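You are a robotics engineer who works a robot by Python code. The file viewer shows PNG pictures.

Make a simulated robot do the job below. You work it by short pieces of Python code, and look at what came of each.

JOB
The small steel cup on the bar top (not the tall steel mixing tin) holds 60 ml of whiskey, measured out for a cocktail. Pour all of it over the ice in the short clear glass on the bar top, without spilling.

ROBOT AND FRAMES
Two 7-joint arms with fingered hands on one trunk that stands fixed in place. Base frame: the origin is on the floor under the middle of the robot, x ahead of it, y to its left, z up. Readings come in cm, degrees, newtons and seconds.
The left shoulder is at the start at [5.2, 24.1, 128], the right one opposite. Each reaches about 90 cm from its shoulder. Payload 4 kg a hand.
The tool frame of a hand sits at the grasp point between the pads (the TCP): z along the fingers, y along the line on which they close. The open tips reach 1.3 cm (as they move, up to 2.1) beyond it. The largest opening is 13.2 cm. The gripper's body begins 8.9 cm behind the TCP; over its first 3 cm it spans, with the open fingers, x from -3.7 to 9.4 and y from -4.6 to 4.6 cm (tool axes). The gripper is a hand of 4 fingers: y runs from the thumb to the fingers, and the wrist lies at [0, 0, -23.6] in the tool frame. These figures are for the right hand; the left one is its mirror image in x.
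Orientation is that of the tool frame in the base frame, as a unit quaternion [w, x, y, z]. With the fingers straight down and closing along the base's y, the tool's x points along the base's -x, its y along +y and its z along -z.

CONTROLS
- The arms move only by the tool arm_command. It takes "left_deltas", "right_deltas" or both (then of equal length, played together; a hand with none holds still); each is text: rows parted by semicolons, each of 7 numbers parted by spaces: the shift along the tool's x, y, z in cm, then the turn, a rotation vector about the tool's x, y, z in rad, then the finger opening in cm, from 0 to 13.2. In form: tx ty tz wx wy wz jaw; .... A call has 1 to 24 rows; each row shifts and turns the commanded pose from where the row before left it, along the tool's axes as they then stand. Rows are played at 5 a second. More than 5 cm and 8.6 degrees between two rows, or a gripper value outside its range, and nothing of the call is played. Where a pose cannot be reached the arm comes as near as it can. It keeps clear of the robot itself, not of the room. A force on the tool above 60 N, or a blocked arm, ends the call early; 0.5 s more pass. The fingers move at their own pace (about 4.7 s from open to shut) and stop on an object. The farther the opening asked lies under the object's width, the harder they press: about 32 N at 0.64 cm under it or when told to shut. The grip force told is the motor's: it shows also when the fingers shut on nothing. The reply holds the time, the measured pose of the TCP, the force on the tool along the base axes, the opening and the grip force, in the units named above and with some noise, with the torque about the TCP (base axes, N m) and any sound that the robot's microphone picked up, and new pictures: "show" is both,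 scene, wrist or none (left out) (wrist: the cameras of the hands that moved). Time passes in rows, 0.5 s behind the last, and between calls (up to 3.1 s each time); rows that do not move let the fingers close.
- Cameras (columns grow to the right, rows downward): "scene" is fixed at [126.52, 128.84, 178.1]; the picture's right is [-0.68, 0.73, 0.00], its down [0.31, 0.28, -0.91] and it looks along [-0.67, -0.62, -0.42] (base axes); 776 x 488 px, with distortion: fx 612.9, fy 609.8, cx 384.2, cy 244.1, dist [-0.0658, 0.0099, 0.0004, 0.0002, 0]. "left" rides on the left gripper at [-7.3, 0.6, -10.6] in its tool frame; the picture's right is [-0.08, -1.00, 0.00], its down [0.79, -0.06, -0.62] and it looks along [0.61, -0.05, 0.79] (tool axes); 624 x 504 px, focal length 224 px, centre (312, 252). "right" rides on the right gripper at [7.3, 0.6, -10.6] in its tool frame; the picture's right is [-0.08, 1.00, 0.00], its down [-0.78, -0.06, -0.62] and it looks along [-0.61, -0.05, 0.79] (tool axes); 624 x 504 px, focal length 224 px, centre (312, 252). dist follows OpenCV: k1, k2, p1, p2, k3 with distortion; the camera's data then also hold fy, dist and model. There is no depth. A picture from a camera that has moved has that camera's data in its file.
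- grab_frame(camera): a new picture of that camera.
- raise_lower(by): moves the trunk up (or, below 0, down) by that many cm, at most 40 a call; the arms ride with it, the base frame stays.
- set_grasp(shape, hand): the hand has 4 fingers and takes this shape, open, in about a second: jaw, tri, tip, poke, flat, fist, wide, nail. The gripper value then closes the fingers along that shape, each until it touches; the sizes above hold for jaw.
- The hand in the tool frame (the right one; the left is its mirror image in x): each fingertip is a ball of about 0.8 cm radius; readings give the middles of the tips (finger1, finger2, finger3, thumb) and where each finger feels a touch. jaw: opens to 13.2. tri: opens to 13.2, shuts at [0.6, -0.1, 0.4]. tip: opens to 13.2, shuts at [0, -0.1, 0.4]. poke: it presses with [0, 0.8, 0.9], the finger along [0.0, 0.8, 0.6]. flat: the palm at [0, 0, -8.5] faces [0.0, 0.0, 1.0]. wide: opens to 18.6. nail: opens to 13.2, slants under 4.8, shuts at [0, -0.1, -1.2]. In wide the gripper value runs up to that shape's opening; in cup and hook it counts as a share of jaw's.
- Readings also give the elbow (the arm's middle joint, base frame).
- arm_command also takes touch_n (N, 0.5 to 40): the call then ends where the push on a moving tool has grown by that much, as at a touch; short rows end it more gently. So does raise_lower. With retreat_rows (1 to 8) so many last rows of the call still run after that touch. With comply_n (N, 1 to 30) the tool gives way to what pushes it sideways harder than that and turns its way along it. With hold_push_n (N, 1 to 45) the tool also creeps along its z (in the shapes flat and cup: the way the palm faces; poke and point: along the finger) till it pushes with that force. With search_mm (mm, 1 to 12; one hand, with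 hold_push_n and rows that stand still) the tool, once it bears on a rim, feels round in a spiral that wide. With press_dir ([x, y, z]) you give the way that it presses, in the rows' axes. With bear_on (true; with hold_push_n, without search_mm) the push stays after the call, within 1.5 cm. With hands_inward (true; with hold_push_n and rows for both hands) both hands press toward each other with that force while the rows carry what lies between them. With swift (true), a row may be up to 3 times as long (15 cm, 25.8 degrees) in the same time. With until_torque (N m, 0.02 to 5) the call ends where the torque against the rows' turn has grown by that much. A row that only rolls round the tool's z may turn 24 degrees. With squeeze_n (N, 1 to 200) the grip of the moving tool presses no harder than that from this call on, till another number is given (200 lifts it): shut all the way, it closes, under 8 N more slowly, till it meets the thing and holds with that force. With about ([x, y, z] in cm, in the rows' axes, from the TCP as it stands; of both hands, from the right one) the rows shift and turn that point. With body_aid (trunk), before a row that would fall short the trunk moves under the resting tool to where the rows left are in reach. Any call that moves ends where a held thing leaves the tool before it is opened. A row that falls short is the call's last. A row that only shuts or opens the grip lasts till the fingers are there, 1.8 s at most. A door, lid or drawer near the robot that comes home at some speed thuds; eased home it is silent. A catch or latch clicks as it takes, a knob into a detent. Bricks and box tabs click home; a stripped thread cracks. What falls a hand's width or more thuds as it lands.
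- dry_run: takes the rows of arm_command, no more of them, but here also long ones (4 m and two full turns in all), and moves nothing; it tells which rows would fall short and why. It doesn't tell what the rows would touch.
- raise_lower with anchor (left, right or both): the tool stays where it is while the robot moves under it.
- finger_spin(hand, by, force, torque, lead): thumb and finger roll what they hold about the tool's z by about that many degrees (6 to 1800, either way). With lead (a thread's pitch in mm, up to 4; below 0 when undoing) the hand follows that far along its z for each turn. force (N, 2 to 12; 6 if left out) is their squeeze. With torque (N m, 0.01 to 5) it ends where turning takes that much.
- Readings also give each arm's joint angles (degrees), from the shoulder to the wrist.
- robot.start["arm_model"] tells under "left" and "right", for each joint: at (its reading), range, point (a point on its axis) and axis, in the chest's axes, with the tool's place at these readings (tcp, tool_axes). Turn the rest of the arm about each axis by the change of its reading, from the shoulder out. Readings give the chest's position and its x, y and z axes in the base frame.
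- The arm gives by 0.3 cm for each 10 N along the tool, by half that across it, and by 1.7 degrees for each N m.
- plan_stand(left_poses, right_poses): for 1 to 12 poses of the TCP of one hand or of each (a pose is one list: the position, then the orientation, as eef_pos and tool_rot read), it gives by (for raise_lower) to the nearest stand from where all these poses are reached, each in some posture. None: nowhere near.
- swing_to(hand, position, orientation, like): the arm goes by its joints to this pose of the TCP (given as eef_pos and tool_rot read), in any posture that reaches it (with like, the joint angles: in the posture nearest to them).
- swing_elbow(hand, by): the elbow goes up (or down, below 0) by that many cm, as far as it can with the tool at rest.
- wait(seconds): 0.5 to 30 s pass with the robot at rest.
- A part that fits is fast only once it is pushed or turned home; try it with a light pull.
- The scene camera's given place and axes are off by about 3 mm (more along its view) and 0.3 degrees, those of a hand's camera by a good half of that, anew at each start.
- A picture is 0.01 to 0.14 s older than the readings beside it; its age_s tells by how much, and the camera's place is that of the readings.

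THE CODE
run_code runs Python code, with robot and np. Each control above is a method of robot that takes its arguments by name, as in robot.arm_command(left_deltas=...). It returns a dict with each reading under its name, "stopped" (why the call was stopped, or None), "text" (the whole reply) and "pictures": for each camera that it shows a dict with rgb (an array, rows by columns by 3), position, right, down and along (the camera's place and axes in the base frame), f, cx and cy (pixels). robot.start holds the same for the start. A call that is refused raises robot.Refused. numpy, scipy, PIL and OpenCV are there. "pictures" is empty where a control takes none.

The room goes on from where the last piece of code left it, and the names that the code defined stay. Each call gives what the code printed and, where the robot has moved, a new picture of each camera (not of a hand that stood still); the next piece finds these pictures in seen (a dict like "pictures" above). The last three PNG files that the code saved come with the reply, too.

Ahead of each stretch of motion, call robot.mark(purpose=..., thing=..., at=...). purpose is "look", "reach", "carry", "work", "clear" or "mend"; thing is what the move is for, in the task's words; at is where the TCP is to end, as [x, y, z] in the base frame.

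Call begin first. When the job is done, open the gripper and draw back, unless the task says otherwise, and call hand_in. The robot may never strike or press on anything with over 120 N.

Request:
begin()

```text
The code runs in /workdir/runs/start0.
clock: 0.0
left_eef_pos: [42.73, 44.77, 147.16]
left_tool_rot: [0.0, 0.0, 1.0, 0.0]
left_contact_force: [0.0, 0.4, -0.6]
left_wrist_torque: [0.03, 0.01, -0.02]
left_opening: 13.17
left_grasp_force: 0.1
left_shape: jaw
left_fingertips: [[-2.32, 7.31, 0.45], [-0.01, 7.42, 0.44], [2.3, 7.41, 0.52], [0.04, -7.6, 0.45]]
left_joint angles: [158.2, -0.9, -48.9, 58.4, 17.8, -106.5, 48.6]
left_elbow: [20.05, 26.02, 159.24]
right_eef_pos: [31.35, 5.16, 144.78]
right_tool_rot: [-0.001, 0.0, 1.0, 0.0]
right_contact_force: [0.0, -0.2, -0.3]
right_wrist_torque: [0.01, 0.03, 0.0]
right_opening: 13.2
right_grasp_force: 0.1
right_shape: jaw
right_fingertips: [[2.32, 7.37, 0.55], [-0.01, 7.42, 0.57], [-2.29, 7.39, 0.41], [-0.04, -7.54, 0.43]]
right_joint angles: [156.9, 2.9, 75.8, 73.8, -23.9, -101.7, -20.6]
right_elbow: [19.52, -22.9, 159.38]
trunk travel left (down, up): [-29.1, 6.0]
chest position: [3.08, 0.09, 127.95]
chest axes: [[1.0, 0.0, -0.0063], [0.0, 1.0, 0.0], [0.0063, 0.0, 1.0]]
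at 0 s; pictures: scene, right, left
```

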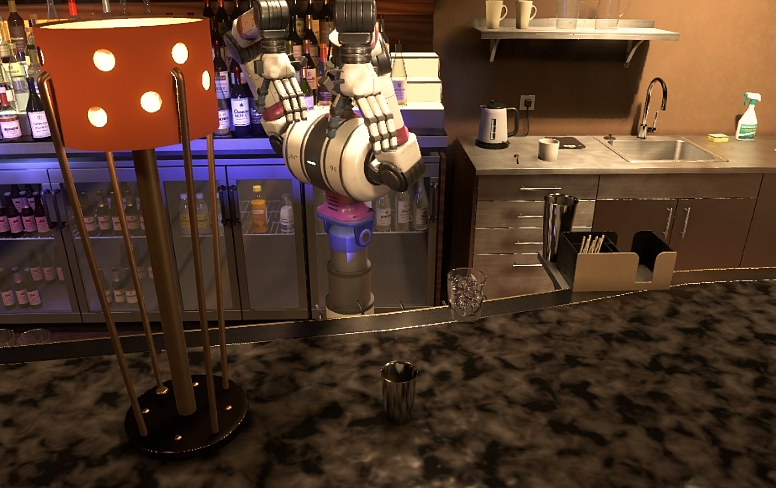

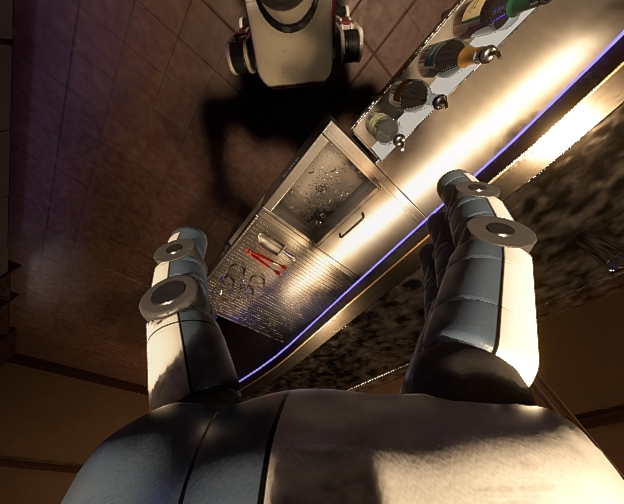

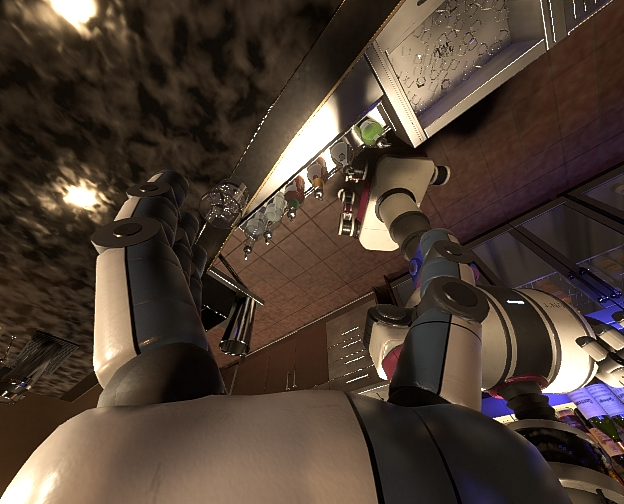

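```python
from PIL import Image
import cv2
print(robot.start.keys())
for k,p in robot.start['pictures'].items():
    print(k,{a:b for a,b in p.items() if a!='rgb'})
print(robot.start['arm_model'])
def crop(p,box,s,name):
    im=Image.fromarray(np.asarray(p['rgb']).astype(np.uint8)).crop(box)
    im=im.resize((im.width*s,im.height*s),Image.BICUBIC); im.save(name)
P=robot.start['pictures']
crop(P['scene'],(340,240,520,440),5,'a.png')
crop(P['left'],(170,150,290,270),8,'b.png')
crop(P['scene'],(0,0,776,488),2,'c.png')
```

```text
dict_keys(['stopped', 'text', 'clock', 'left_eef_pos', 'left_tool_rot', 'left_contact_force', 'left_wrist_torque', 'left_opening', 'left_grasp_force', 'left_shape', 'left_fingertips', 'left_joint angles', 'left_elbow', 'right_eef_pos', 'right_tool_rot', 'right_contact_force', 'right_wrist_torque', 'right_opening', 'right_grasp_force', 'right_shape', 'right_fingertips', 'right_joint angles', 'right_elbow', 'trunk travel left (down, up)', 'chest position', 'chest axes', 'pictures', 'arm_model'])
scene {'position': array([126.52, 128.84, 178.1 ]), 'right': array([-0.6784,  0.7347,  0.    ]), 'down': array([ 0.3053,  0.2819, -0.9095]), 'along': array([-0.6682, -0.617 , -0.4156]), 'f': 612.9, 'cx': 384.2, 'cy': 244.1, 'fy': 609.8, 'dist': array([-0.0658,  0.0099,  0.0004,  0.0002,  0.    ]), 'model': 'radial', 'age_s': 0.076}
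right {'position': array([ 24.23,   5.77, 155.34]), 'right': array([7.76e-02, 9.97e-01, 3.00e-04]), 'down': array([ 0.786 , -0.0613,  0.6152]), 'along': array([ 0.6134, -0.0475, -0.7883]), 'f': 224.1, 'cx': 312.0, 'cy': 252.0, 'age_s': 0.089}
left {'position': array([ 50.05,  45.26, 157.85]), 'right': array([ 7.640e-02, -9.971e-01, -3.000e-04]), 'down': array([-0.7843, -0.0603,  0.6174]), 'along': array([-0.6157, -0.0469, -0.7866]), 'f': 224.1, 'cx': 312.0, 'cy': 252.0, 'age_s': 0.102}
{'left': {'at': [158.25, -0.88, -48.94, 58.42, 17.81, -106.47, 48.58], 'range': [[-66.0, 170.0], [-23.0, 147.0], [-147.0, 147.0], [2.0, 144.0], [-164.0, 164.0], [-115.0, 115.0], [-172.0, 172.0]], 'point': [[2.0, 17.02, 0.0], [2.0, 24.12, 0.0], [5.82, 23.96, 9.56], [16.59, 25.88, 31.17], [23.84, 31.07, 36.86], [39.3, 44.74, 43.07], [39.33, 44.74, 37.57]], 'axis': [[0.0, -1.0, 0.0], [-0.9288, 0.0, 0.3706], [-0.3705, 0.0154, -0.9287], [-0.6966, 0.6567, 0.2889], [-0.7174, -0.6343, -0.2881], [0.6614, -0.75, 0.0043], [-0.0064, 0.0, 1.0]], 'slides': [False, False, False, False, False, False, False], 'tcp': [39.45, 44.73, 19.44], 'tool_axes': [[-1.0, 0.0002, -0.0064], [0.0002, 1.0, 0.0], [0.0064, 0.0, -1.0]]}, 'right': {'at': [156.91, 2.86, 75.82, 73.82, -23.93, -101.74, -20.61], 'range': [[-66.0, 170.0], [-23.0, 147.0], [-147.0, 147.0], [2.0, 144.0], [-164.0, 164.0], [-115.0, 115.0], [-172.0, 172.0]], 'point': [[2.0, -17.02, 0.0], [2.0, -24.12, 0.0], [6.03, -24.64, 9.46], [16.19, -22.89, 31.37], [20.61, -14.57, 36.2], [28.02, 5.16, 40.65], [28.05, 5.17, 35.15]], 'axis': [[0.0, -1.0, 0.0], [0.9199, 0.0, -0.3922], [0.3917, -0.05, 0.9187], [-0.887, 0.2447, 0.3915], [0.3438, 0.916, 0.2066], [0.9358, -0.3526, 0.0058], [0.0066, 0.0009, -1.0]], 'slides': [False, False, False, False, False, False, False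], 'tcp': [28.17, 5.18, 17.01], 'tool_axes': [[-1.0, 0.0006, -0.0066], [0.0006, 1.0, 0.0009], [0.0066, 0.0009, -1.0]]}}
at 0 s; pictures: a.png, b.png, c.png
```

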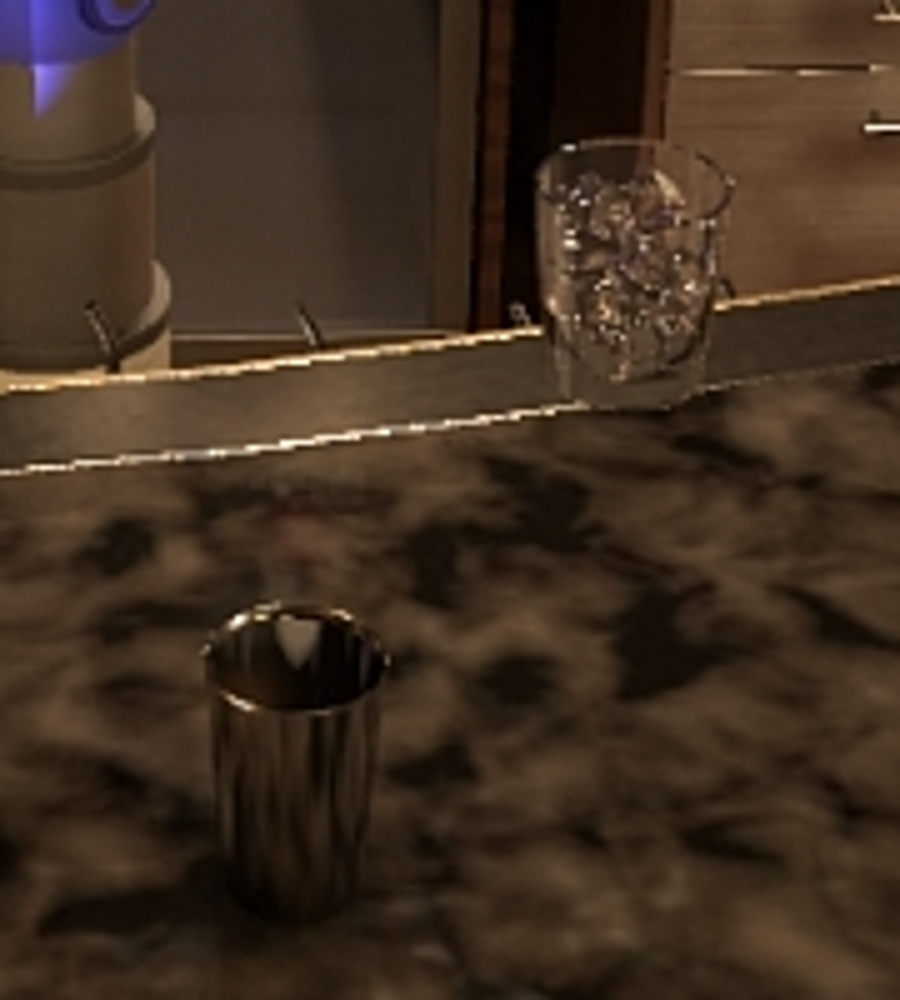

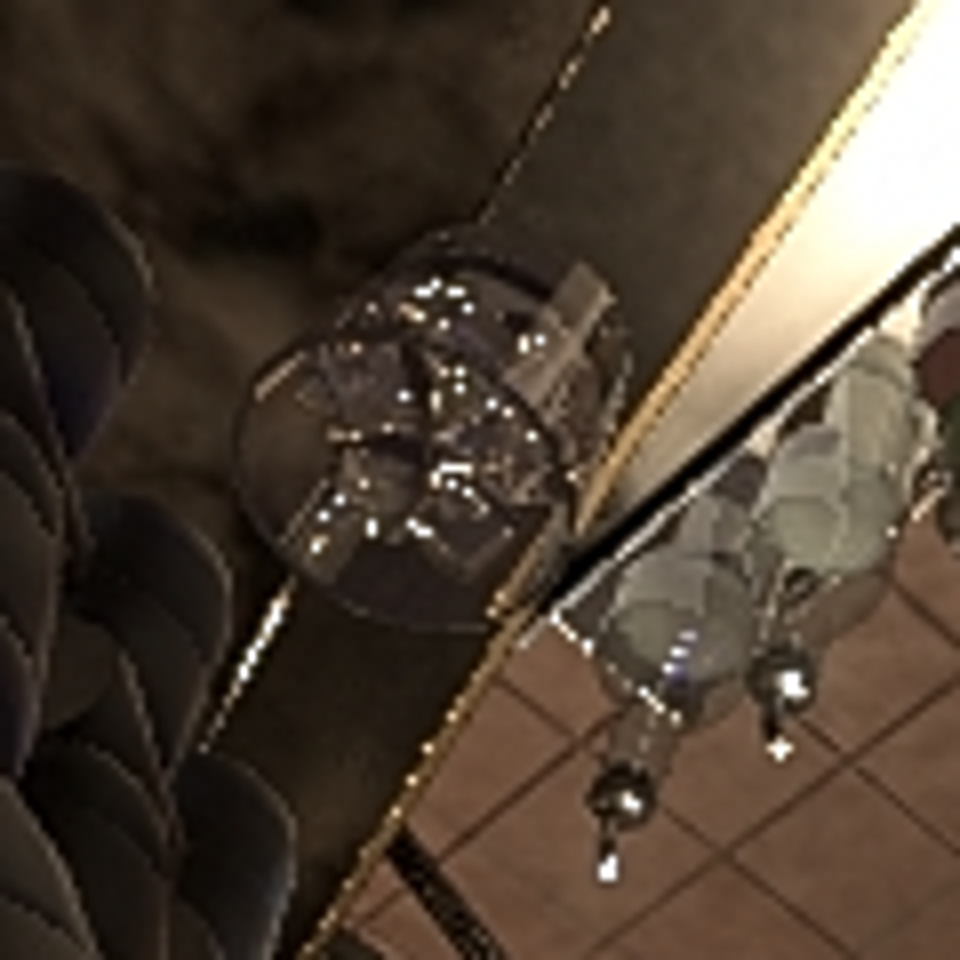

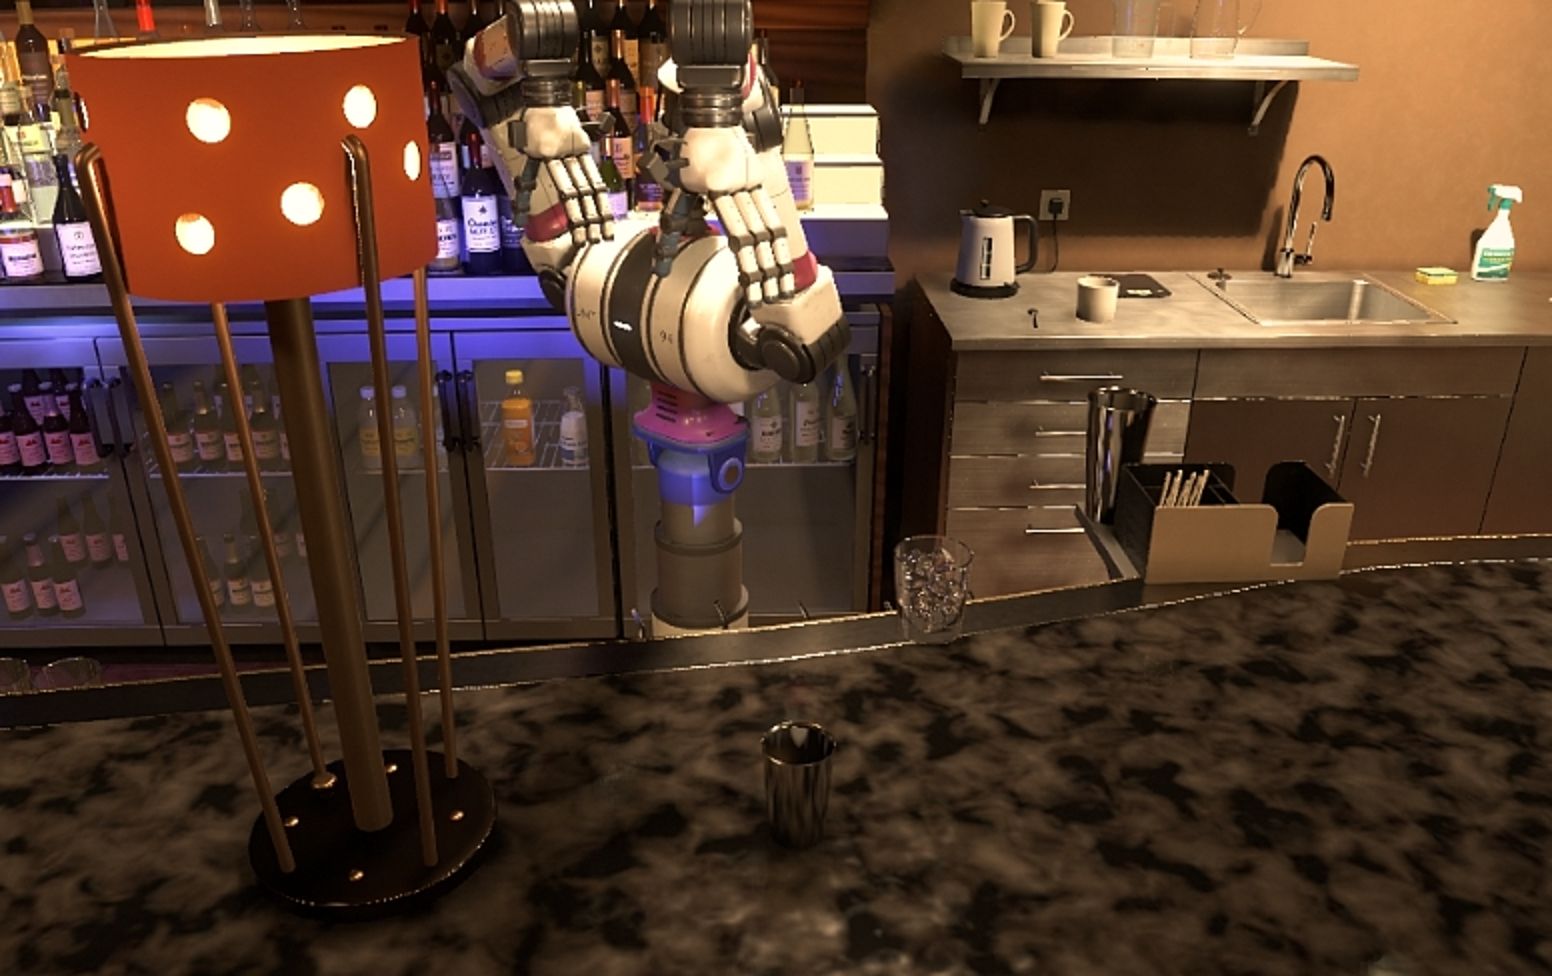

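```python
def ray(p,u,v):
    if 'dist' in p:
        K=np.array([[p['f'],0,p['cx']],[0,p['fy'],p['cy']],[0,0,1]])
        x,y=cv2.undistortPoints(np.array([[[u,v]]],float),K,np.array(p['dist']))[0,0]
    else:
        x,y=(u-p['cx'])/p['f'],(v-p['cy'])/p['f']
    d=np.array(p['along'])+x*np.array(p['right'])+y*np.array(p['down'])
    return np.array(p['position'],float),d/np.linalg.norm(d)
def proj(p,X):
    X=np.atleast_2d(X)-np.array(p['position'])
    c=np.stack([X@np.array(p['right']),X@np.array(p['down']),X@np.array(p['along'])],1)
    if 'dist' in p:
        K=np.array([[p['f'],0,p['cx']],[0,p['fy'],p['cy']],[0,0,1]])
        return cv2.projectPoints(c,np.zeros(3),np.zeros(3),K,np.array(p['dist']))[0][:,0]
    return np.stack([p['cx']+p['f']*c[:,0]/c[:,2],p['cy']+p['f']*c[:,1]/c[:,2]],1)
def tri(rs):
    A=np.zeros((3,3));b=np.zeros(3)
    for o,d in rs:
        M=np.eye(3)-np.outer(d,d);A+=M;b+=M@o
    X=np.linalg.solve(A,b)
    return X,[np.linalg.norm(np.cross(X-o,d)) for o,d in rs]
def onz(p,u,v,z):
    o,d=ray(p,u,v);return o+d*(z-o[2])/d[2]
S,L,Rr=P['scene'],P['left'],P['right']
print('rim',tri([ray(S,466.6,276.4),ray(L,221,210.3)]))
print('base',tri([ray(S,466,314),ray(L,230.5,195)]))
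for z in (104,106,108,110,112):
    print(z,onz(S,398.8,416,z),onz(S,466,314,z),onz(S,187,415,z))
    print(proj(Rr,onz(S,398.8,416,z)),proj(L,onz(S,398.8,416,z)))
crop(Rr,(544,200,624,320),8,'a.png')
crop(L,(0,290,120,420),8,'b.png')
```

```text
rim (array([ 27.36724167,  61.99036136, 116.51306587]), [np.float64(0.2863683889160798), np.float64(0.2863683889160749)])
base (array([ 26.87183356,  62.55667017, 107.20986647]), [np.float64(0.6937893651414268), np.float64(0.6937893651414402)])
104 [ 60.70816856  71.65490859 104.        ] [ 23.37919072  59.53448194 104.        ] [ 86.83078181  43.4245638  104.        ]
[[569.06742329 225.91417569]] [[146.71839275 -28.12491302]]
106 [ 62.48446631  73.19836585 106.        ] [ 26.16301823  61.40507622 106.        ] [ 87.90201577  45.72997368 106.        ]
[[577.85619945 235.25868392]] [[122.60210518 -54.01123509]]
108 [ 64.26076405  74.74182311 108.        ] [ 28.94684574  63.2756705  108.        ] [ 88.97324973  48.03538356 108.        ]
[[586.81306125 244.78190619]] [[ 93.94240409 -84.77443819]]
110 [ 66.0370618   76.28528037 110.        ] [ 31.73067325  65.14626478 110.        ] [ 90.04448369  50.34079345 110.        ]
[[595.9428772  254.48901886]] [[  59.32182538 -121.93602236]]
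112 [ 67.81335954  77.82873763 112.        ] [ 34.51450076  67.01685906 112.        ] [ 91.11571765  52.64620333 112.        ]
[[605.2507057  264.38540015]] [[  16.6648385 -167.7238534]]
at 0 s; pictures: a.png, b.png
```

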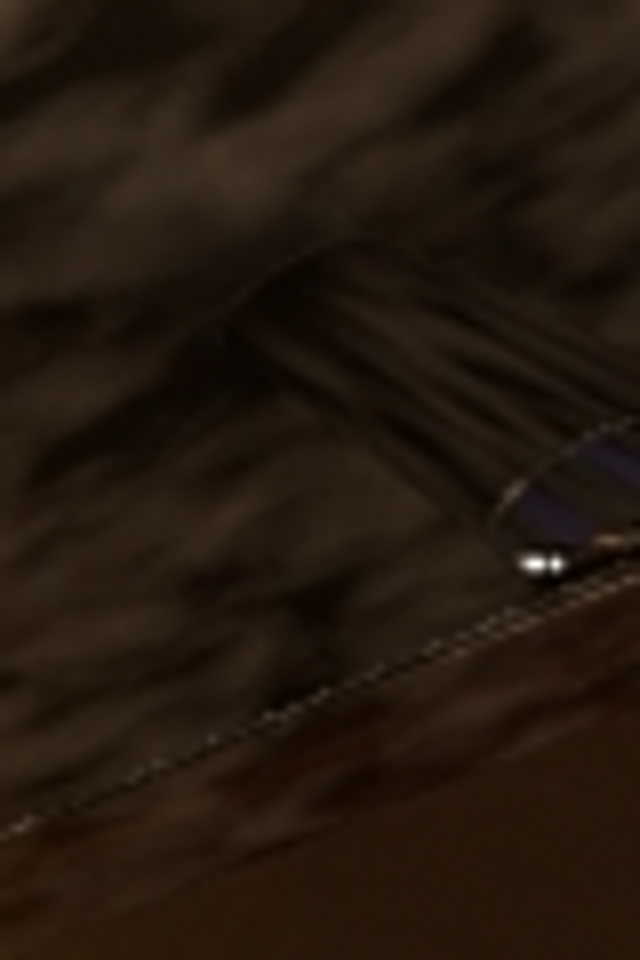

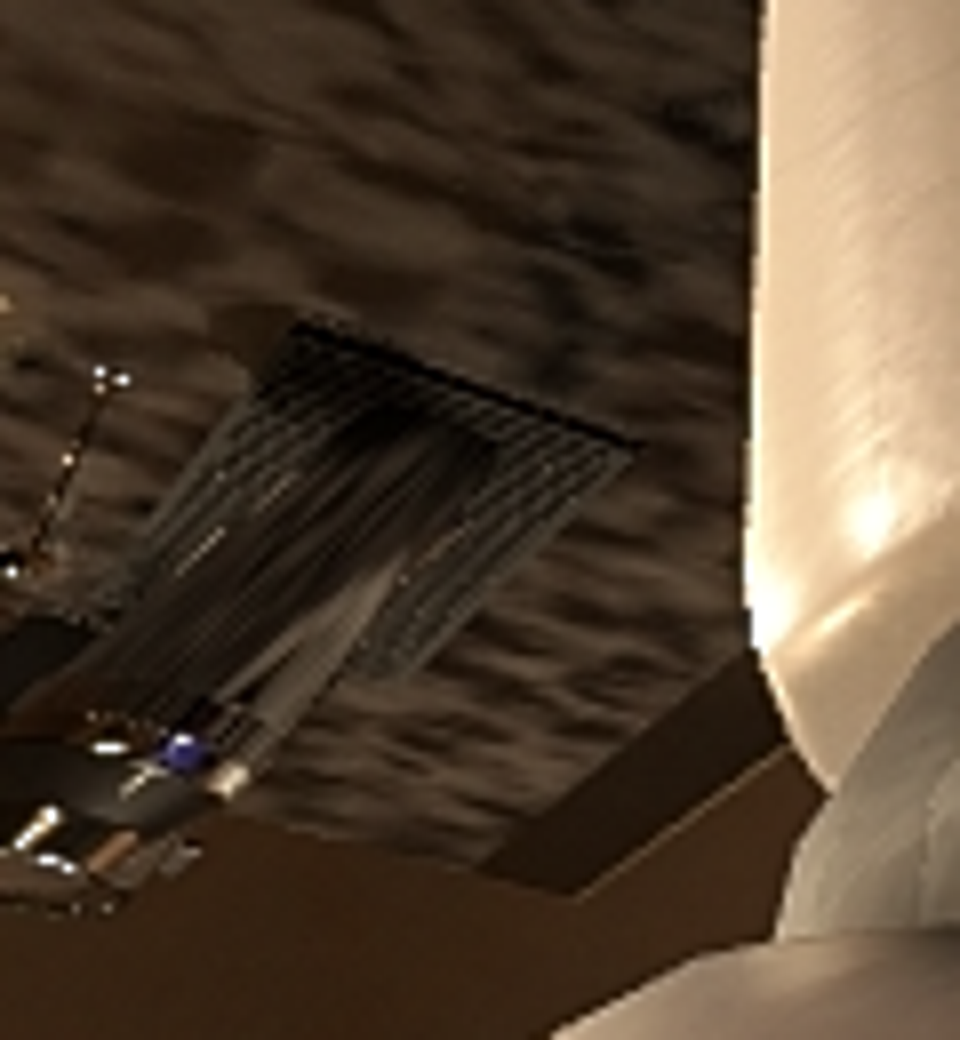

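```python
def avg(cam,n=6):
    ps=[]
    for i in range(n):
        r=robot.grab_frame(camera=cam)
        ps.append(r['pictures'][cam])
    p=dict(ps[-1]); p['rgb']=np.mean([np.asarray(q['rgb'],float) for q in ps],0)
    return p
S=avg('scene');L=avg('left');Rr=avg('right')
def circ(c,r,n=72,ax=(0,0,1)):
    ax=np.array(ax,float);ax/=np.linalg.norm(ax)
    a=np.cross(ax,[1,0,0.01]);a/=np.linalg.norm(a);b=np.cross(ax,a)
    t=np.linspace(0,2*np.pi,n,endpoint=False)
    return np.array(c)+r*(np.outer(np.cos(t),a)+np.outer(np.sin(t),b))
def view(p,box,s,name,pts=None,gamma=0.6):
    a=(np.asarray(p['rgb'],float)/255).clip(0,1)**gamma*255
    im=Image.fromarray(a.astype(np.uint8)).crop(box)
    im=np.array(im.resize((im.width*s,im.height*s),Image.BICUBIC))
    if pts is not None:
        for u,v in proj(p,np.vstack(pts)):
            if abs(u)<5000 and abs(v)<5000:
                cv2.circle(im,(int(round((u-box[0]+.5)*s)),int(round((v-box[1]+.5)*s))),1,(0,255,0),-1)
    Image.fromarray(im).save(name)
view(S,(365,350,435,435),12,'a.png')
view(S,(432,258,502,330),12,'b.png')
view(L,(185,165,265,245),12,'c.png')
```

```text
at 0 s; pictures: a.png, b.png, c.png
```

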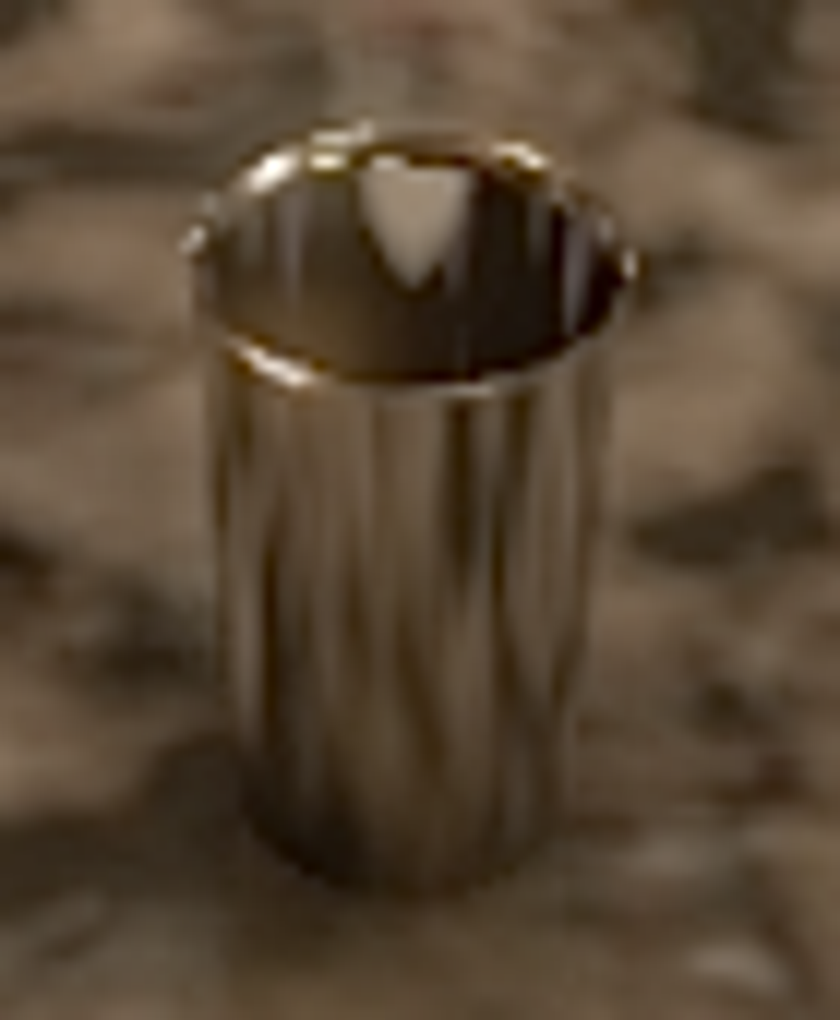

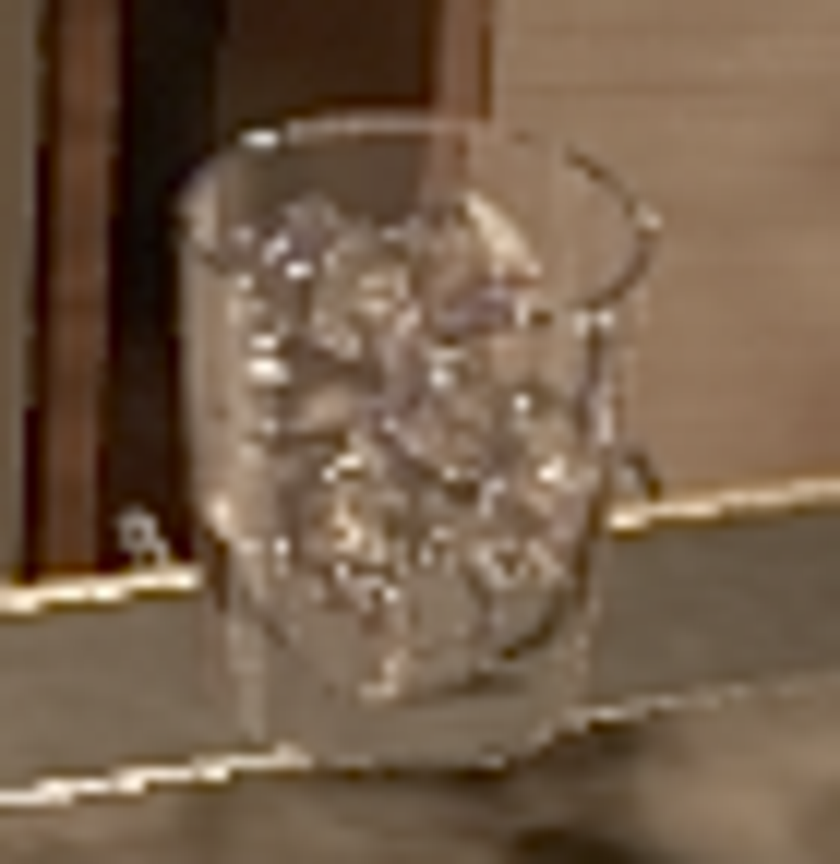

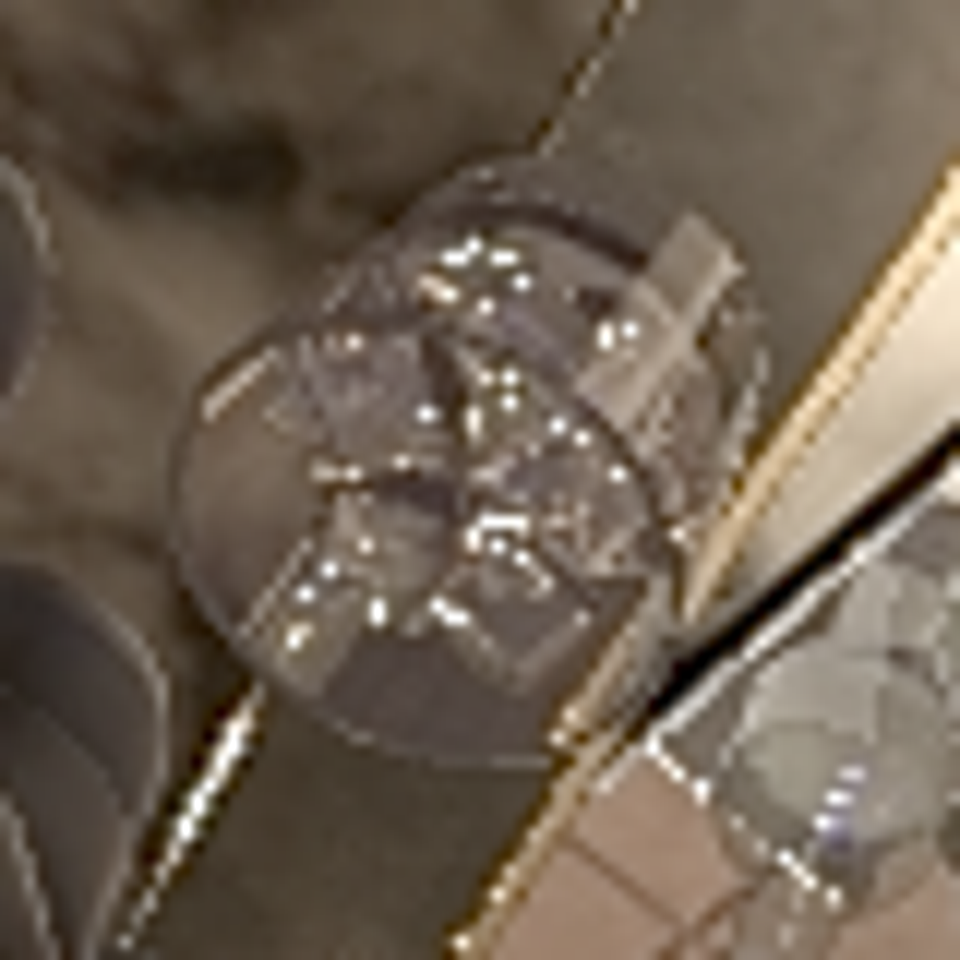

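```python
from scipy.optimize import least_squares
def px(box,s,l): return [(box[0]+u/s-.5,box[1]+v/s-.5) for u,v in l]
def cres(p,pix,c,r):
    q=proj(p,circ(c,r,720))
    return [np.min(np.linalg.norm(q-np.array(x),axis=1)) for x in pix]
gS=px((432,258),12,[(178,215),(260,138),(380,120),(480,128),(580,160),(655,225),(620,290),(540,320),(215,268)])
gL=px((185,165),12,[(170,500),(200,395),(290,325),(440,335),(590,415),(660,520),(680,620),(600,745),(480,765),(360,735),(240,640)])
gbS=px((432,258),12,[(235,720),(300,758),(400,772),(500,762),(570,715)])
gbL=px((185,165),12,[(440,185),(520,157),(740,275),(768,360),(745,440)])
f=lambda x: cres(S,gS,x[:3],x[3])+cres(L,gL,x[:3],x[3])+cres(S,gbS,[x[0],x[1],x[4]],x[5])+cres(L,gbL,[x[0],x[1],x[4]],x[5])
g=least_squares(f,[27.3,62,116.5,4.3,107,3.6],diff_step=1e-3);print(g.x,np.round(g.fun,1))
cS=px((365,350),12,[(185,250),(255,165),(350,125),(430,122),(525,148),(610,205),(638,265),(600,340),(480,395),(380,398),(280,380),(215,325)])
cbS=px((365,350),12,[(243,800),(280,858),(340,890),(410,900),(480,885),(540,845),(562,800)])
cR=px((544,200),8,[(490,535),(512,490),(560,452),(620,420),(505,568)])
cbR=px((544,200),8,[(225,325),(250,290),(300,255),(360,238),(395,245)])
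f=lambda x: cres(S,cS,x[:3],x[3])+cres(Rr,cR,x[:3],x[3])+cres(S,cbS,[x[0],x[1],x[4]],x[5])+cres(Rr,cbR,[x[0],x[1],x[4]],x[5])
c=least_squares(f,[63.2,73.8,116.5,3,106.8,2.4],diff_step=1e-3);print(c.x,np.round(c.fun,1))
cp=[circ(c.x[:3],c.x[3]),circ([*c.x[:2],c.x[4]],c.x[5])]
gp=[circ(g.x[:3],g.x[3]),circ([*g.x[:2],g.x[4]],g.x[5])]
view(S,(365,350,435,435),12,'a.png',cp)
view(Rr,(554,210,624,290),12,'b.png',cp)
view(S,(432,258,502,330),12,'c.png',gp)
```

```text
[ 27.28426031  62.09862959 116.61885163   4.18786428 106.82982969
   3.40700281] [2.7 0.2 0.7 1.2 1.7 1.7 0.3 0.2 2.1 1.1 0.1 0.3 1.7 1.5 1.6 0.6 1.1 1.
 1.1 0.7 1.3 0.9 0.1 0.3 1.2 0.7 1.  1.4 0.1 1.2]
[ 62.95313105  73.55540502 116.15360728   3.12950034 106.86385532
   2.50245552] [0.6 0.1 0.6 0.5 0.2 0.5 0.2 0.1 0.3 0.4 1.  0.4 2.2 0.5 0.1 0.7 0.9 0.3
 0.2 0.4 0.4 0.1 0.8 1.4 1.  0.1 0.7 1.1 1.4]
at 0 s; pictures: a.png, b.png, c.png
```

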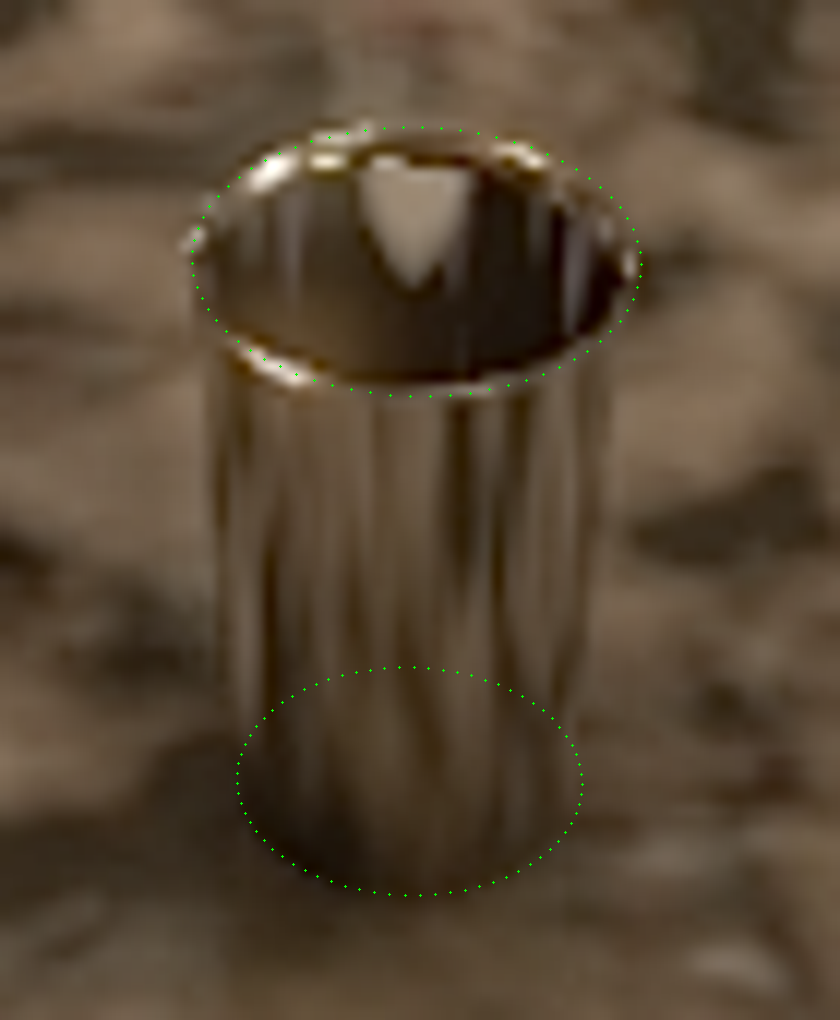

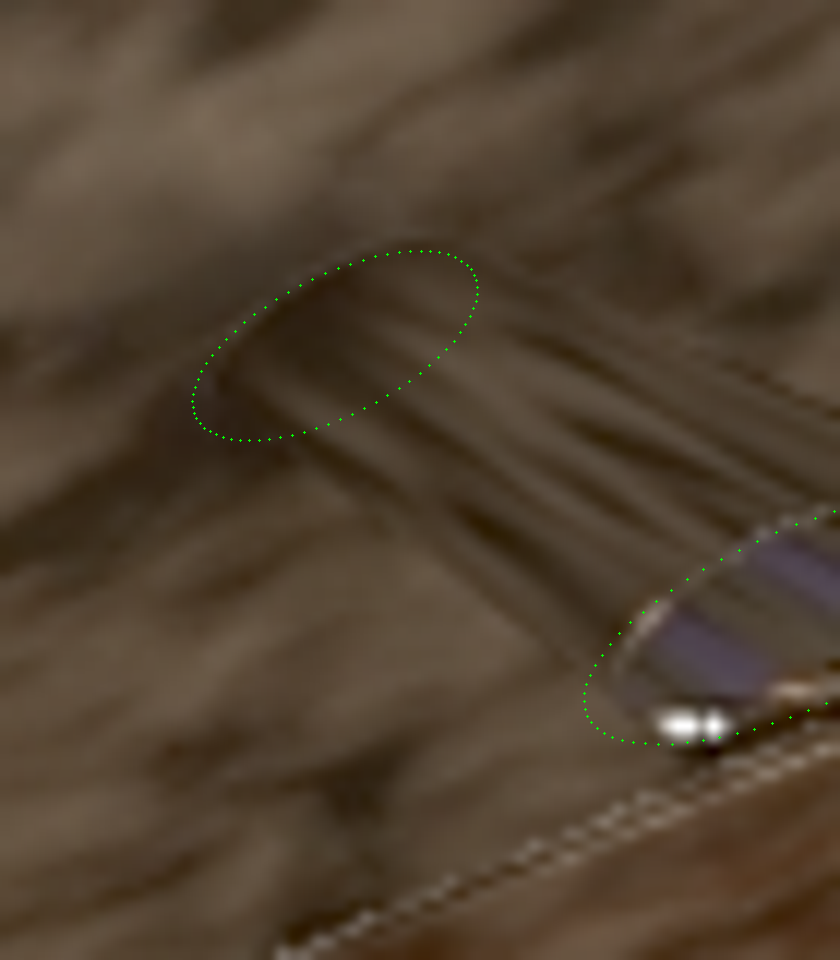

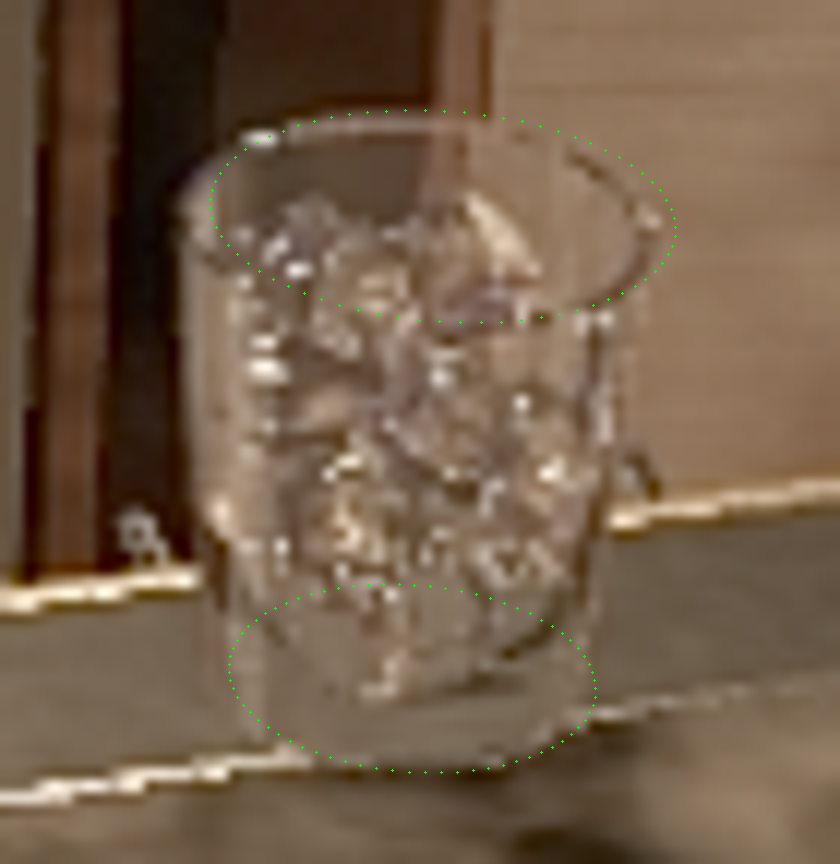

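```python
from scipy.spatial.transform import Rotation as Ro, Slerp
zb=106.85
for n,uv in dict(cad_fl=(572,291),cad_fr=(669,289),cad_bl=(558,268),tin=(556,260),mat=(538,254),edge1=(0,348),edge2=(320,320),edge3=(500,299),edge4=(770,268),lamp=(187,415)).items():
    print(n,onz(S,*uv,zb).round(1))
for n,uv in dict(tin2=(50,346),tin=(245,303),mat1=(264,303),mat2=(220,257),cad=(208,267),cad2=(240,296),e1=(350,0),e2=(240,228)).items():
    print('L',n,onz(L,*uv,zb).round(1))
print('shade',[onz(S,*uv,z).round(1) for uv,z in (((125,22),172),((125,22),173),((135,135),157),((135,135),158))])
view(L,(170,230,300,380),7,'a.png')
AM=robot.start['arm_model']['left']
CH=np.array(robot.start['chest position']);CA=np.array(robot.start['chest axes']).T
def fk(q,ch=None):
    ch=CH if ch is None else ch
    R=np.eye(3);t=np.zeros(3);pts=[]
    for i in range(7):
        p=np.array(AM['point'][i]);a=np.array(AM['axis'][i]);a=a/np.linalg.norm(a)
        pts.append(R@p+t)
        Ri=Ro.from_rotvec(a*np.radians(q[i]-AM['at'][i])).as_matrix()
        t=t+R@(p-Ri@p);R=R@Ri
    tcp=R@np.array(AM['tcp'])+t
    return ch+CA@tcp,CA@R@np.array(AM['tool_axes']).T,np.array([ch+CA@p for p in pts])
q0=np.array(robot.start['left_joint angles'])
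print(fk(q0))
def q2R(q): return Ro.from_quat([q[1],q[2],q[3],q[0]]).as_matrix()
def R2q(R):
    x=Ro.from_matrix(R).as_quat();return [float(x[3]),float(x[0]),float(x[1]),float(x[2])]
def ori(h,p):
    h,p=np.radians([h,p])
    z=np.array([np.cos(h)*np.cos(p),np.sin(h)*np.cos(p),-np.sin(p)]);y=np.array([-np.sin(h),np.cos(h),0])
    return np.stack([np.cross(y,z),y,z],1)
def rows(p0,R0,poses,jaw):
    out=[]
    for i,(p,R) in enumerate(poses):
        d=R0.T@(p-p0);w=Ro.from_matrix(R0.T@R).as_rotvec()
        j=jaw[i] if hasattr(jaw,'__len__') else jaw
        out.append(' '.join('%.4f'%x for x in d)+' '+' '.join('%.5f'%x for x in w)+' %.2f'%j)
        p0,R0=p,R
    return '; '.join(out)
p0=np.array(robot.start['left_eef_pos']);R0=q2R(robot.start['left_tool_rot'])
Rg=ori(45,20)
r=robot.dry_run(left_deltas=rows(p0,R0,[(np.array([63,73.5,111.3])-11*Rg[:,2],Rg),(np.array([63,73.5,111.3]),Rg)],13.2))
print({k:v for k,v in r.items() if k!='pictures'})
```

```text
cad_fl [  1.3  74.8 106.8]
cad_fr [-15.7  92.  106.8]
cad_bl [ -7.6  66.3 106.8]
tin [-11.5  63.6 106.8]
mat [-11.6  58.1 106.8]
edge1 [104.5  -0.2 106.8]
edge2 [ 51.2  40.1 106.8]
edge3 [ 16.4  64.1 106.8]
edge4 [-45.9 108.2 106.8]
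lamp [ 88.4  46.7 106.8]
L tin2 [-50.  151.  106.8]
L tin [-14.5  64.  106.8]
L mat1 [-13.9  57.3 106.8]
L mat2 [  6.2  69.1 106.8]
L cad [  1.9  73.4 106.8]
L cad2 [-10.8  65.3 106.8]
L e1 [ 59.7  40.2 106.8]
L e2 [ 16.8  62.  106.8]
shade [array([ 87.9,  46.7, 172. ]), array([ 94.2,  60.2, 173. ]), array([ 89.1,  47.1, 157. ]), array([ 90.9,  51. , 158. ])]
(array([ 42.67821589,  44.78493268, 147.11929859]), array([[-1.00003955e+00,  6.82007495e-04, -1.05771625e-03],
       [ 6.81922370e-04,  9.99999784e-01,  8.25307646e-05],
       [ 1.05777231e-03,  8.05293992e-05, -1.00003976e+00]]), array([[  5.08      ,  17.11      , 127.9374    ],
       [  5.08      ,  24.21      , 127.9374    ],
       [  8.96852689,  24.04640639, 137.46989193],
       [ 19.89518923,  25.95661311, 159.00251138],
       [ 27.18929477,  31.13848543, 164.643637  ],
       [ 42.70444653,  44.79298007, 170.7502298 ],
       [ 42.69342913,  44.79343831, 165.25004989]]))
{'stopped': None, 'text': 'every row is in reach\nleft fingertips at the last pose, as now bent (base frame): [[58.7, 79.6, 113.3], [58.1, 79.0, 111.1], [57.6, 78.5, 109.0], [68.7, 68.3, 111.2]]', 'every row is in reach': '', 'left fingertips at the last pose, as now bent (base frame)': [[58.7, 79.6, 113.3], [58.1, 79.0, 111.1], [57.6, 78.5, 109.0], [68.7, 68.3, 111.2]]}
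at 0 s; pictures: scene, a.png
```

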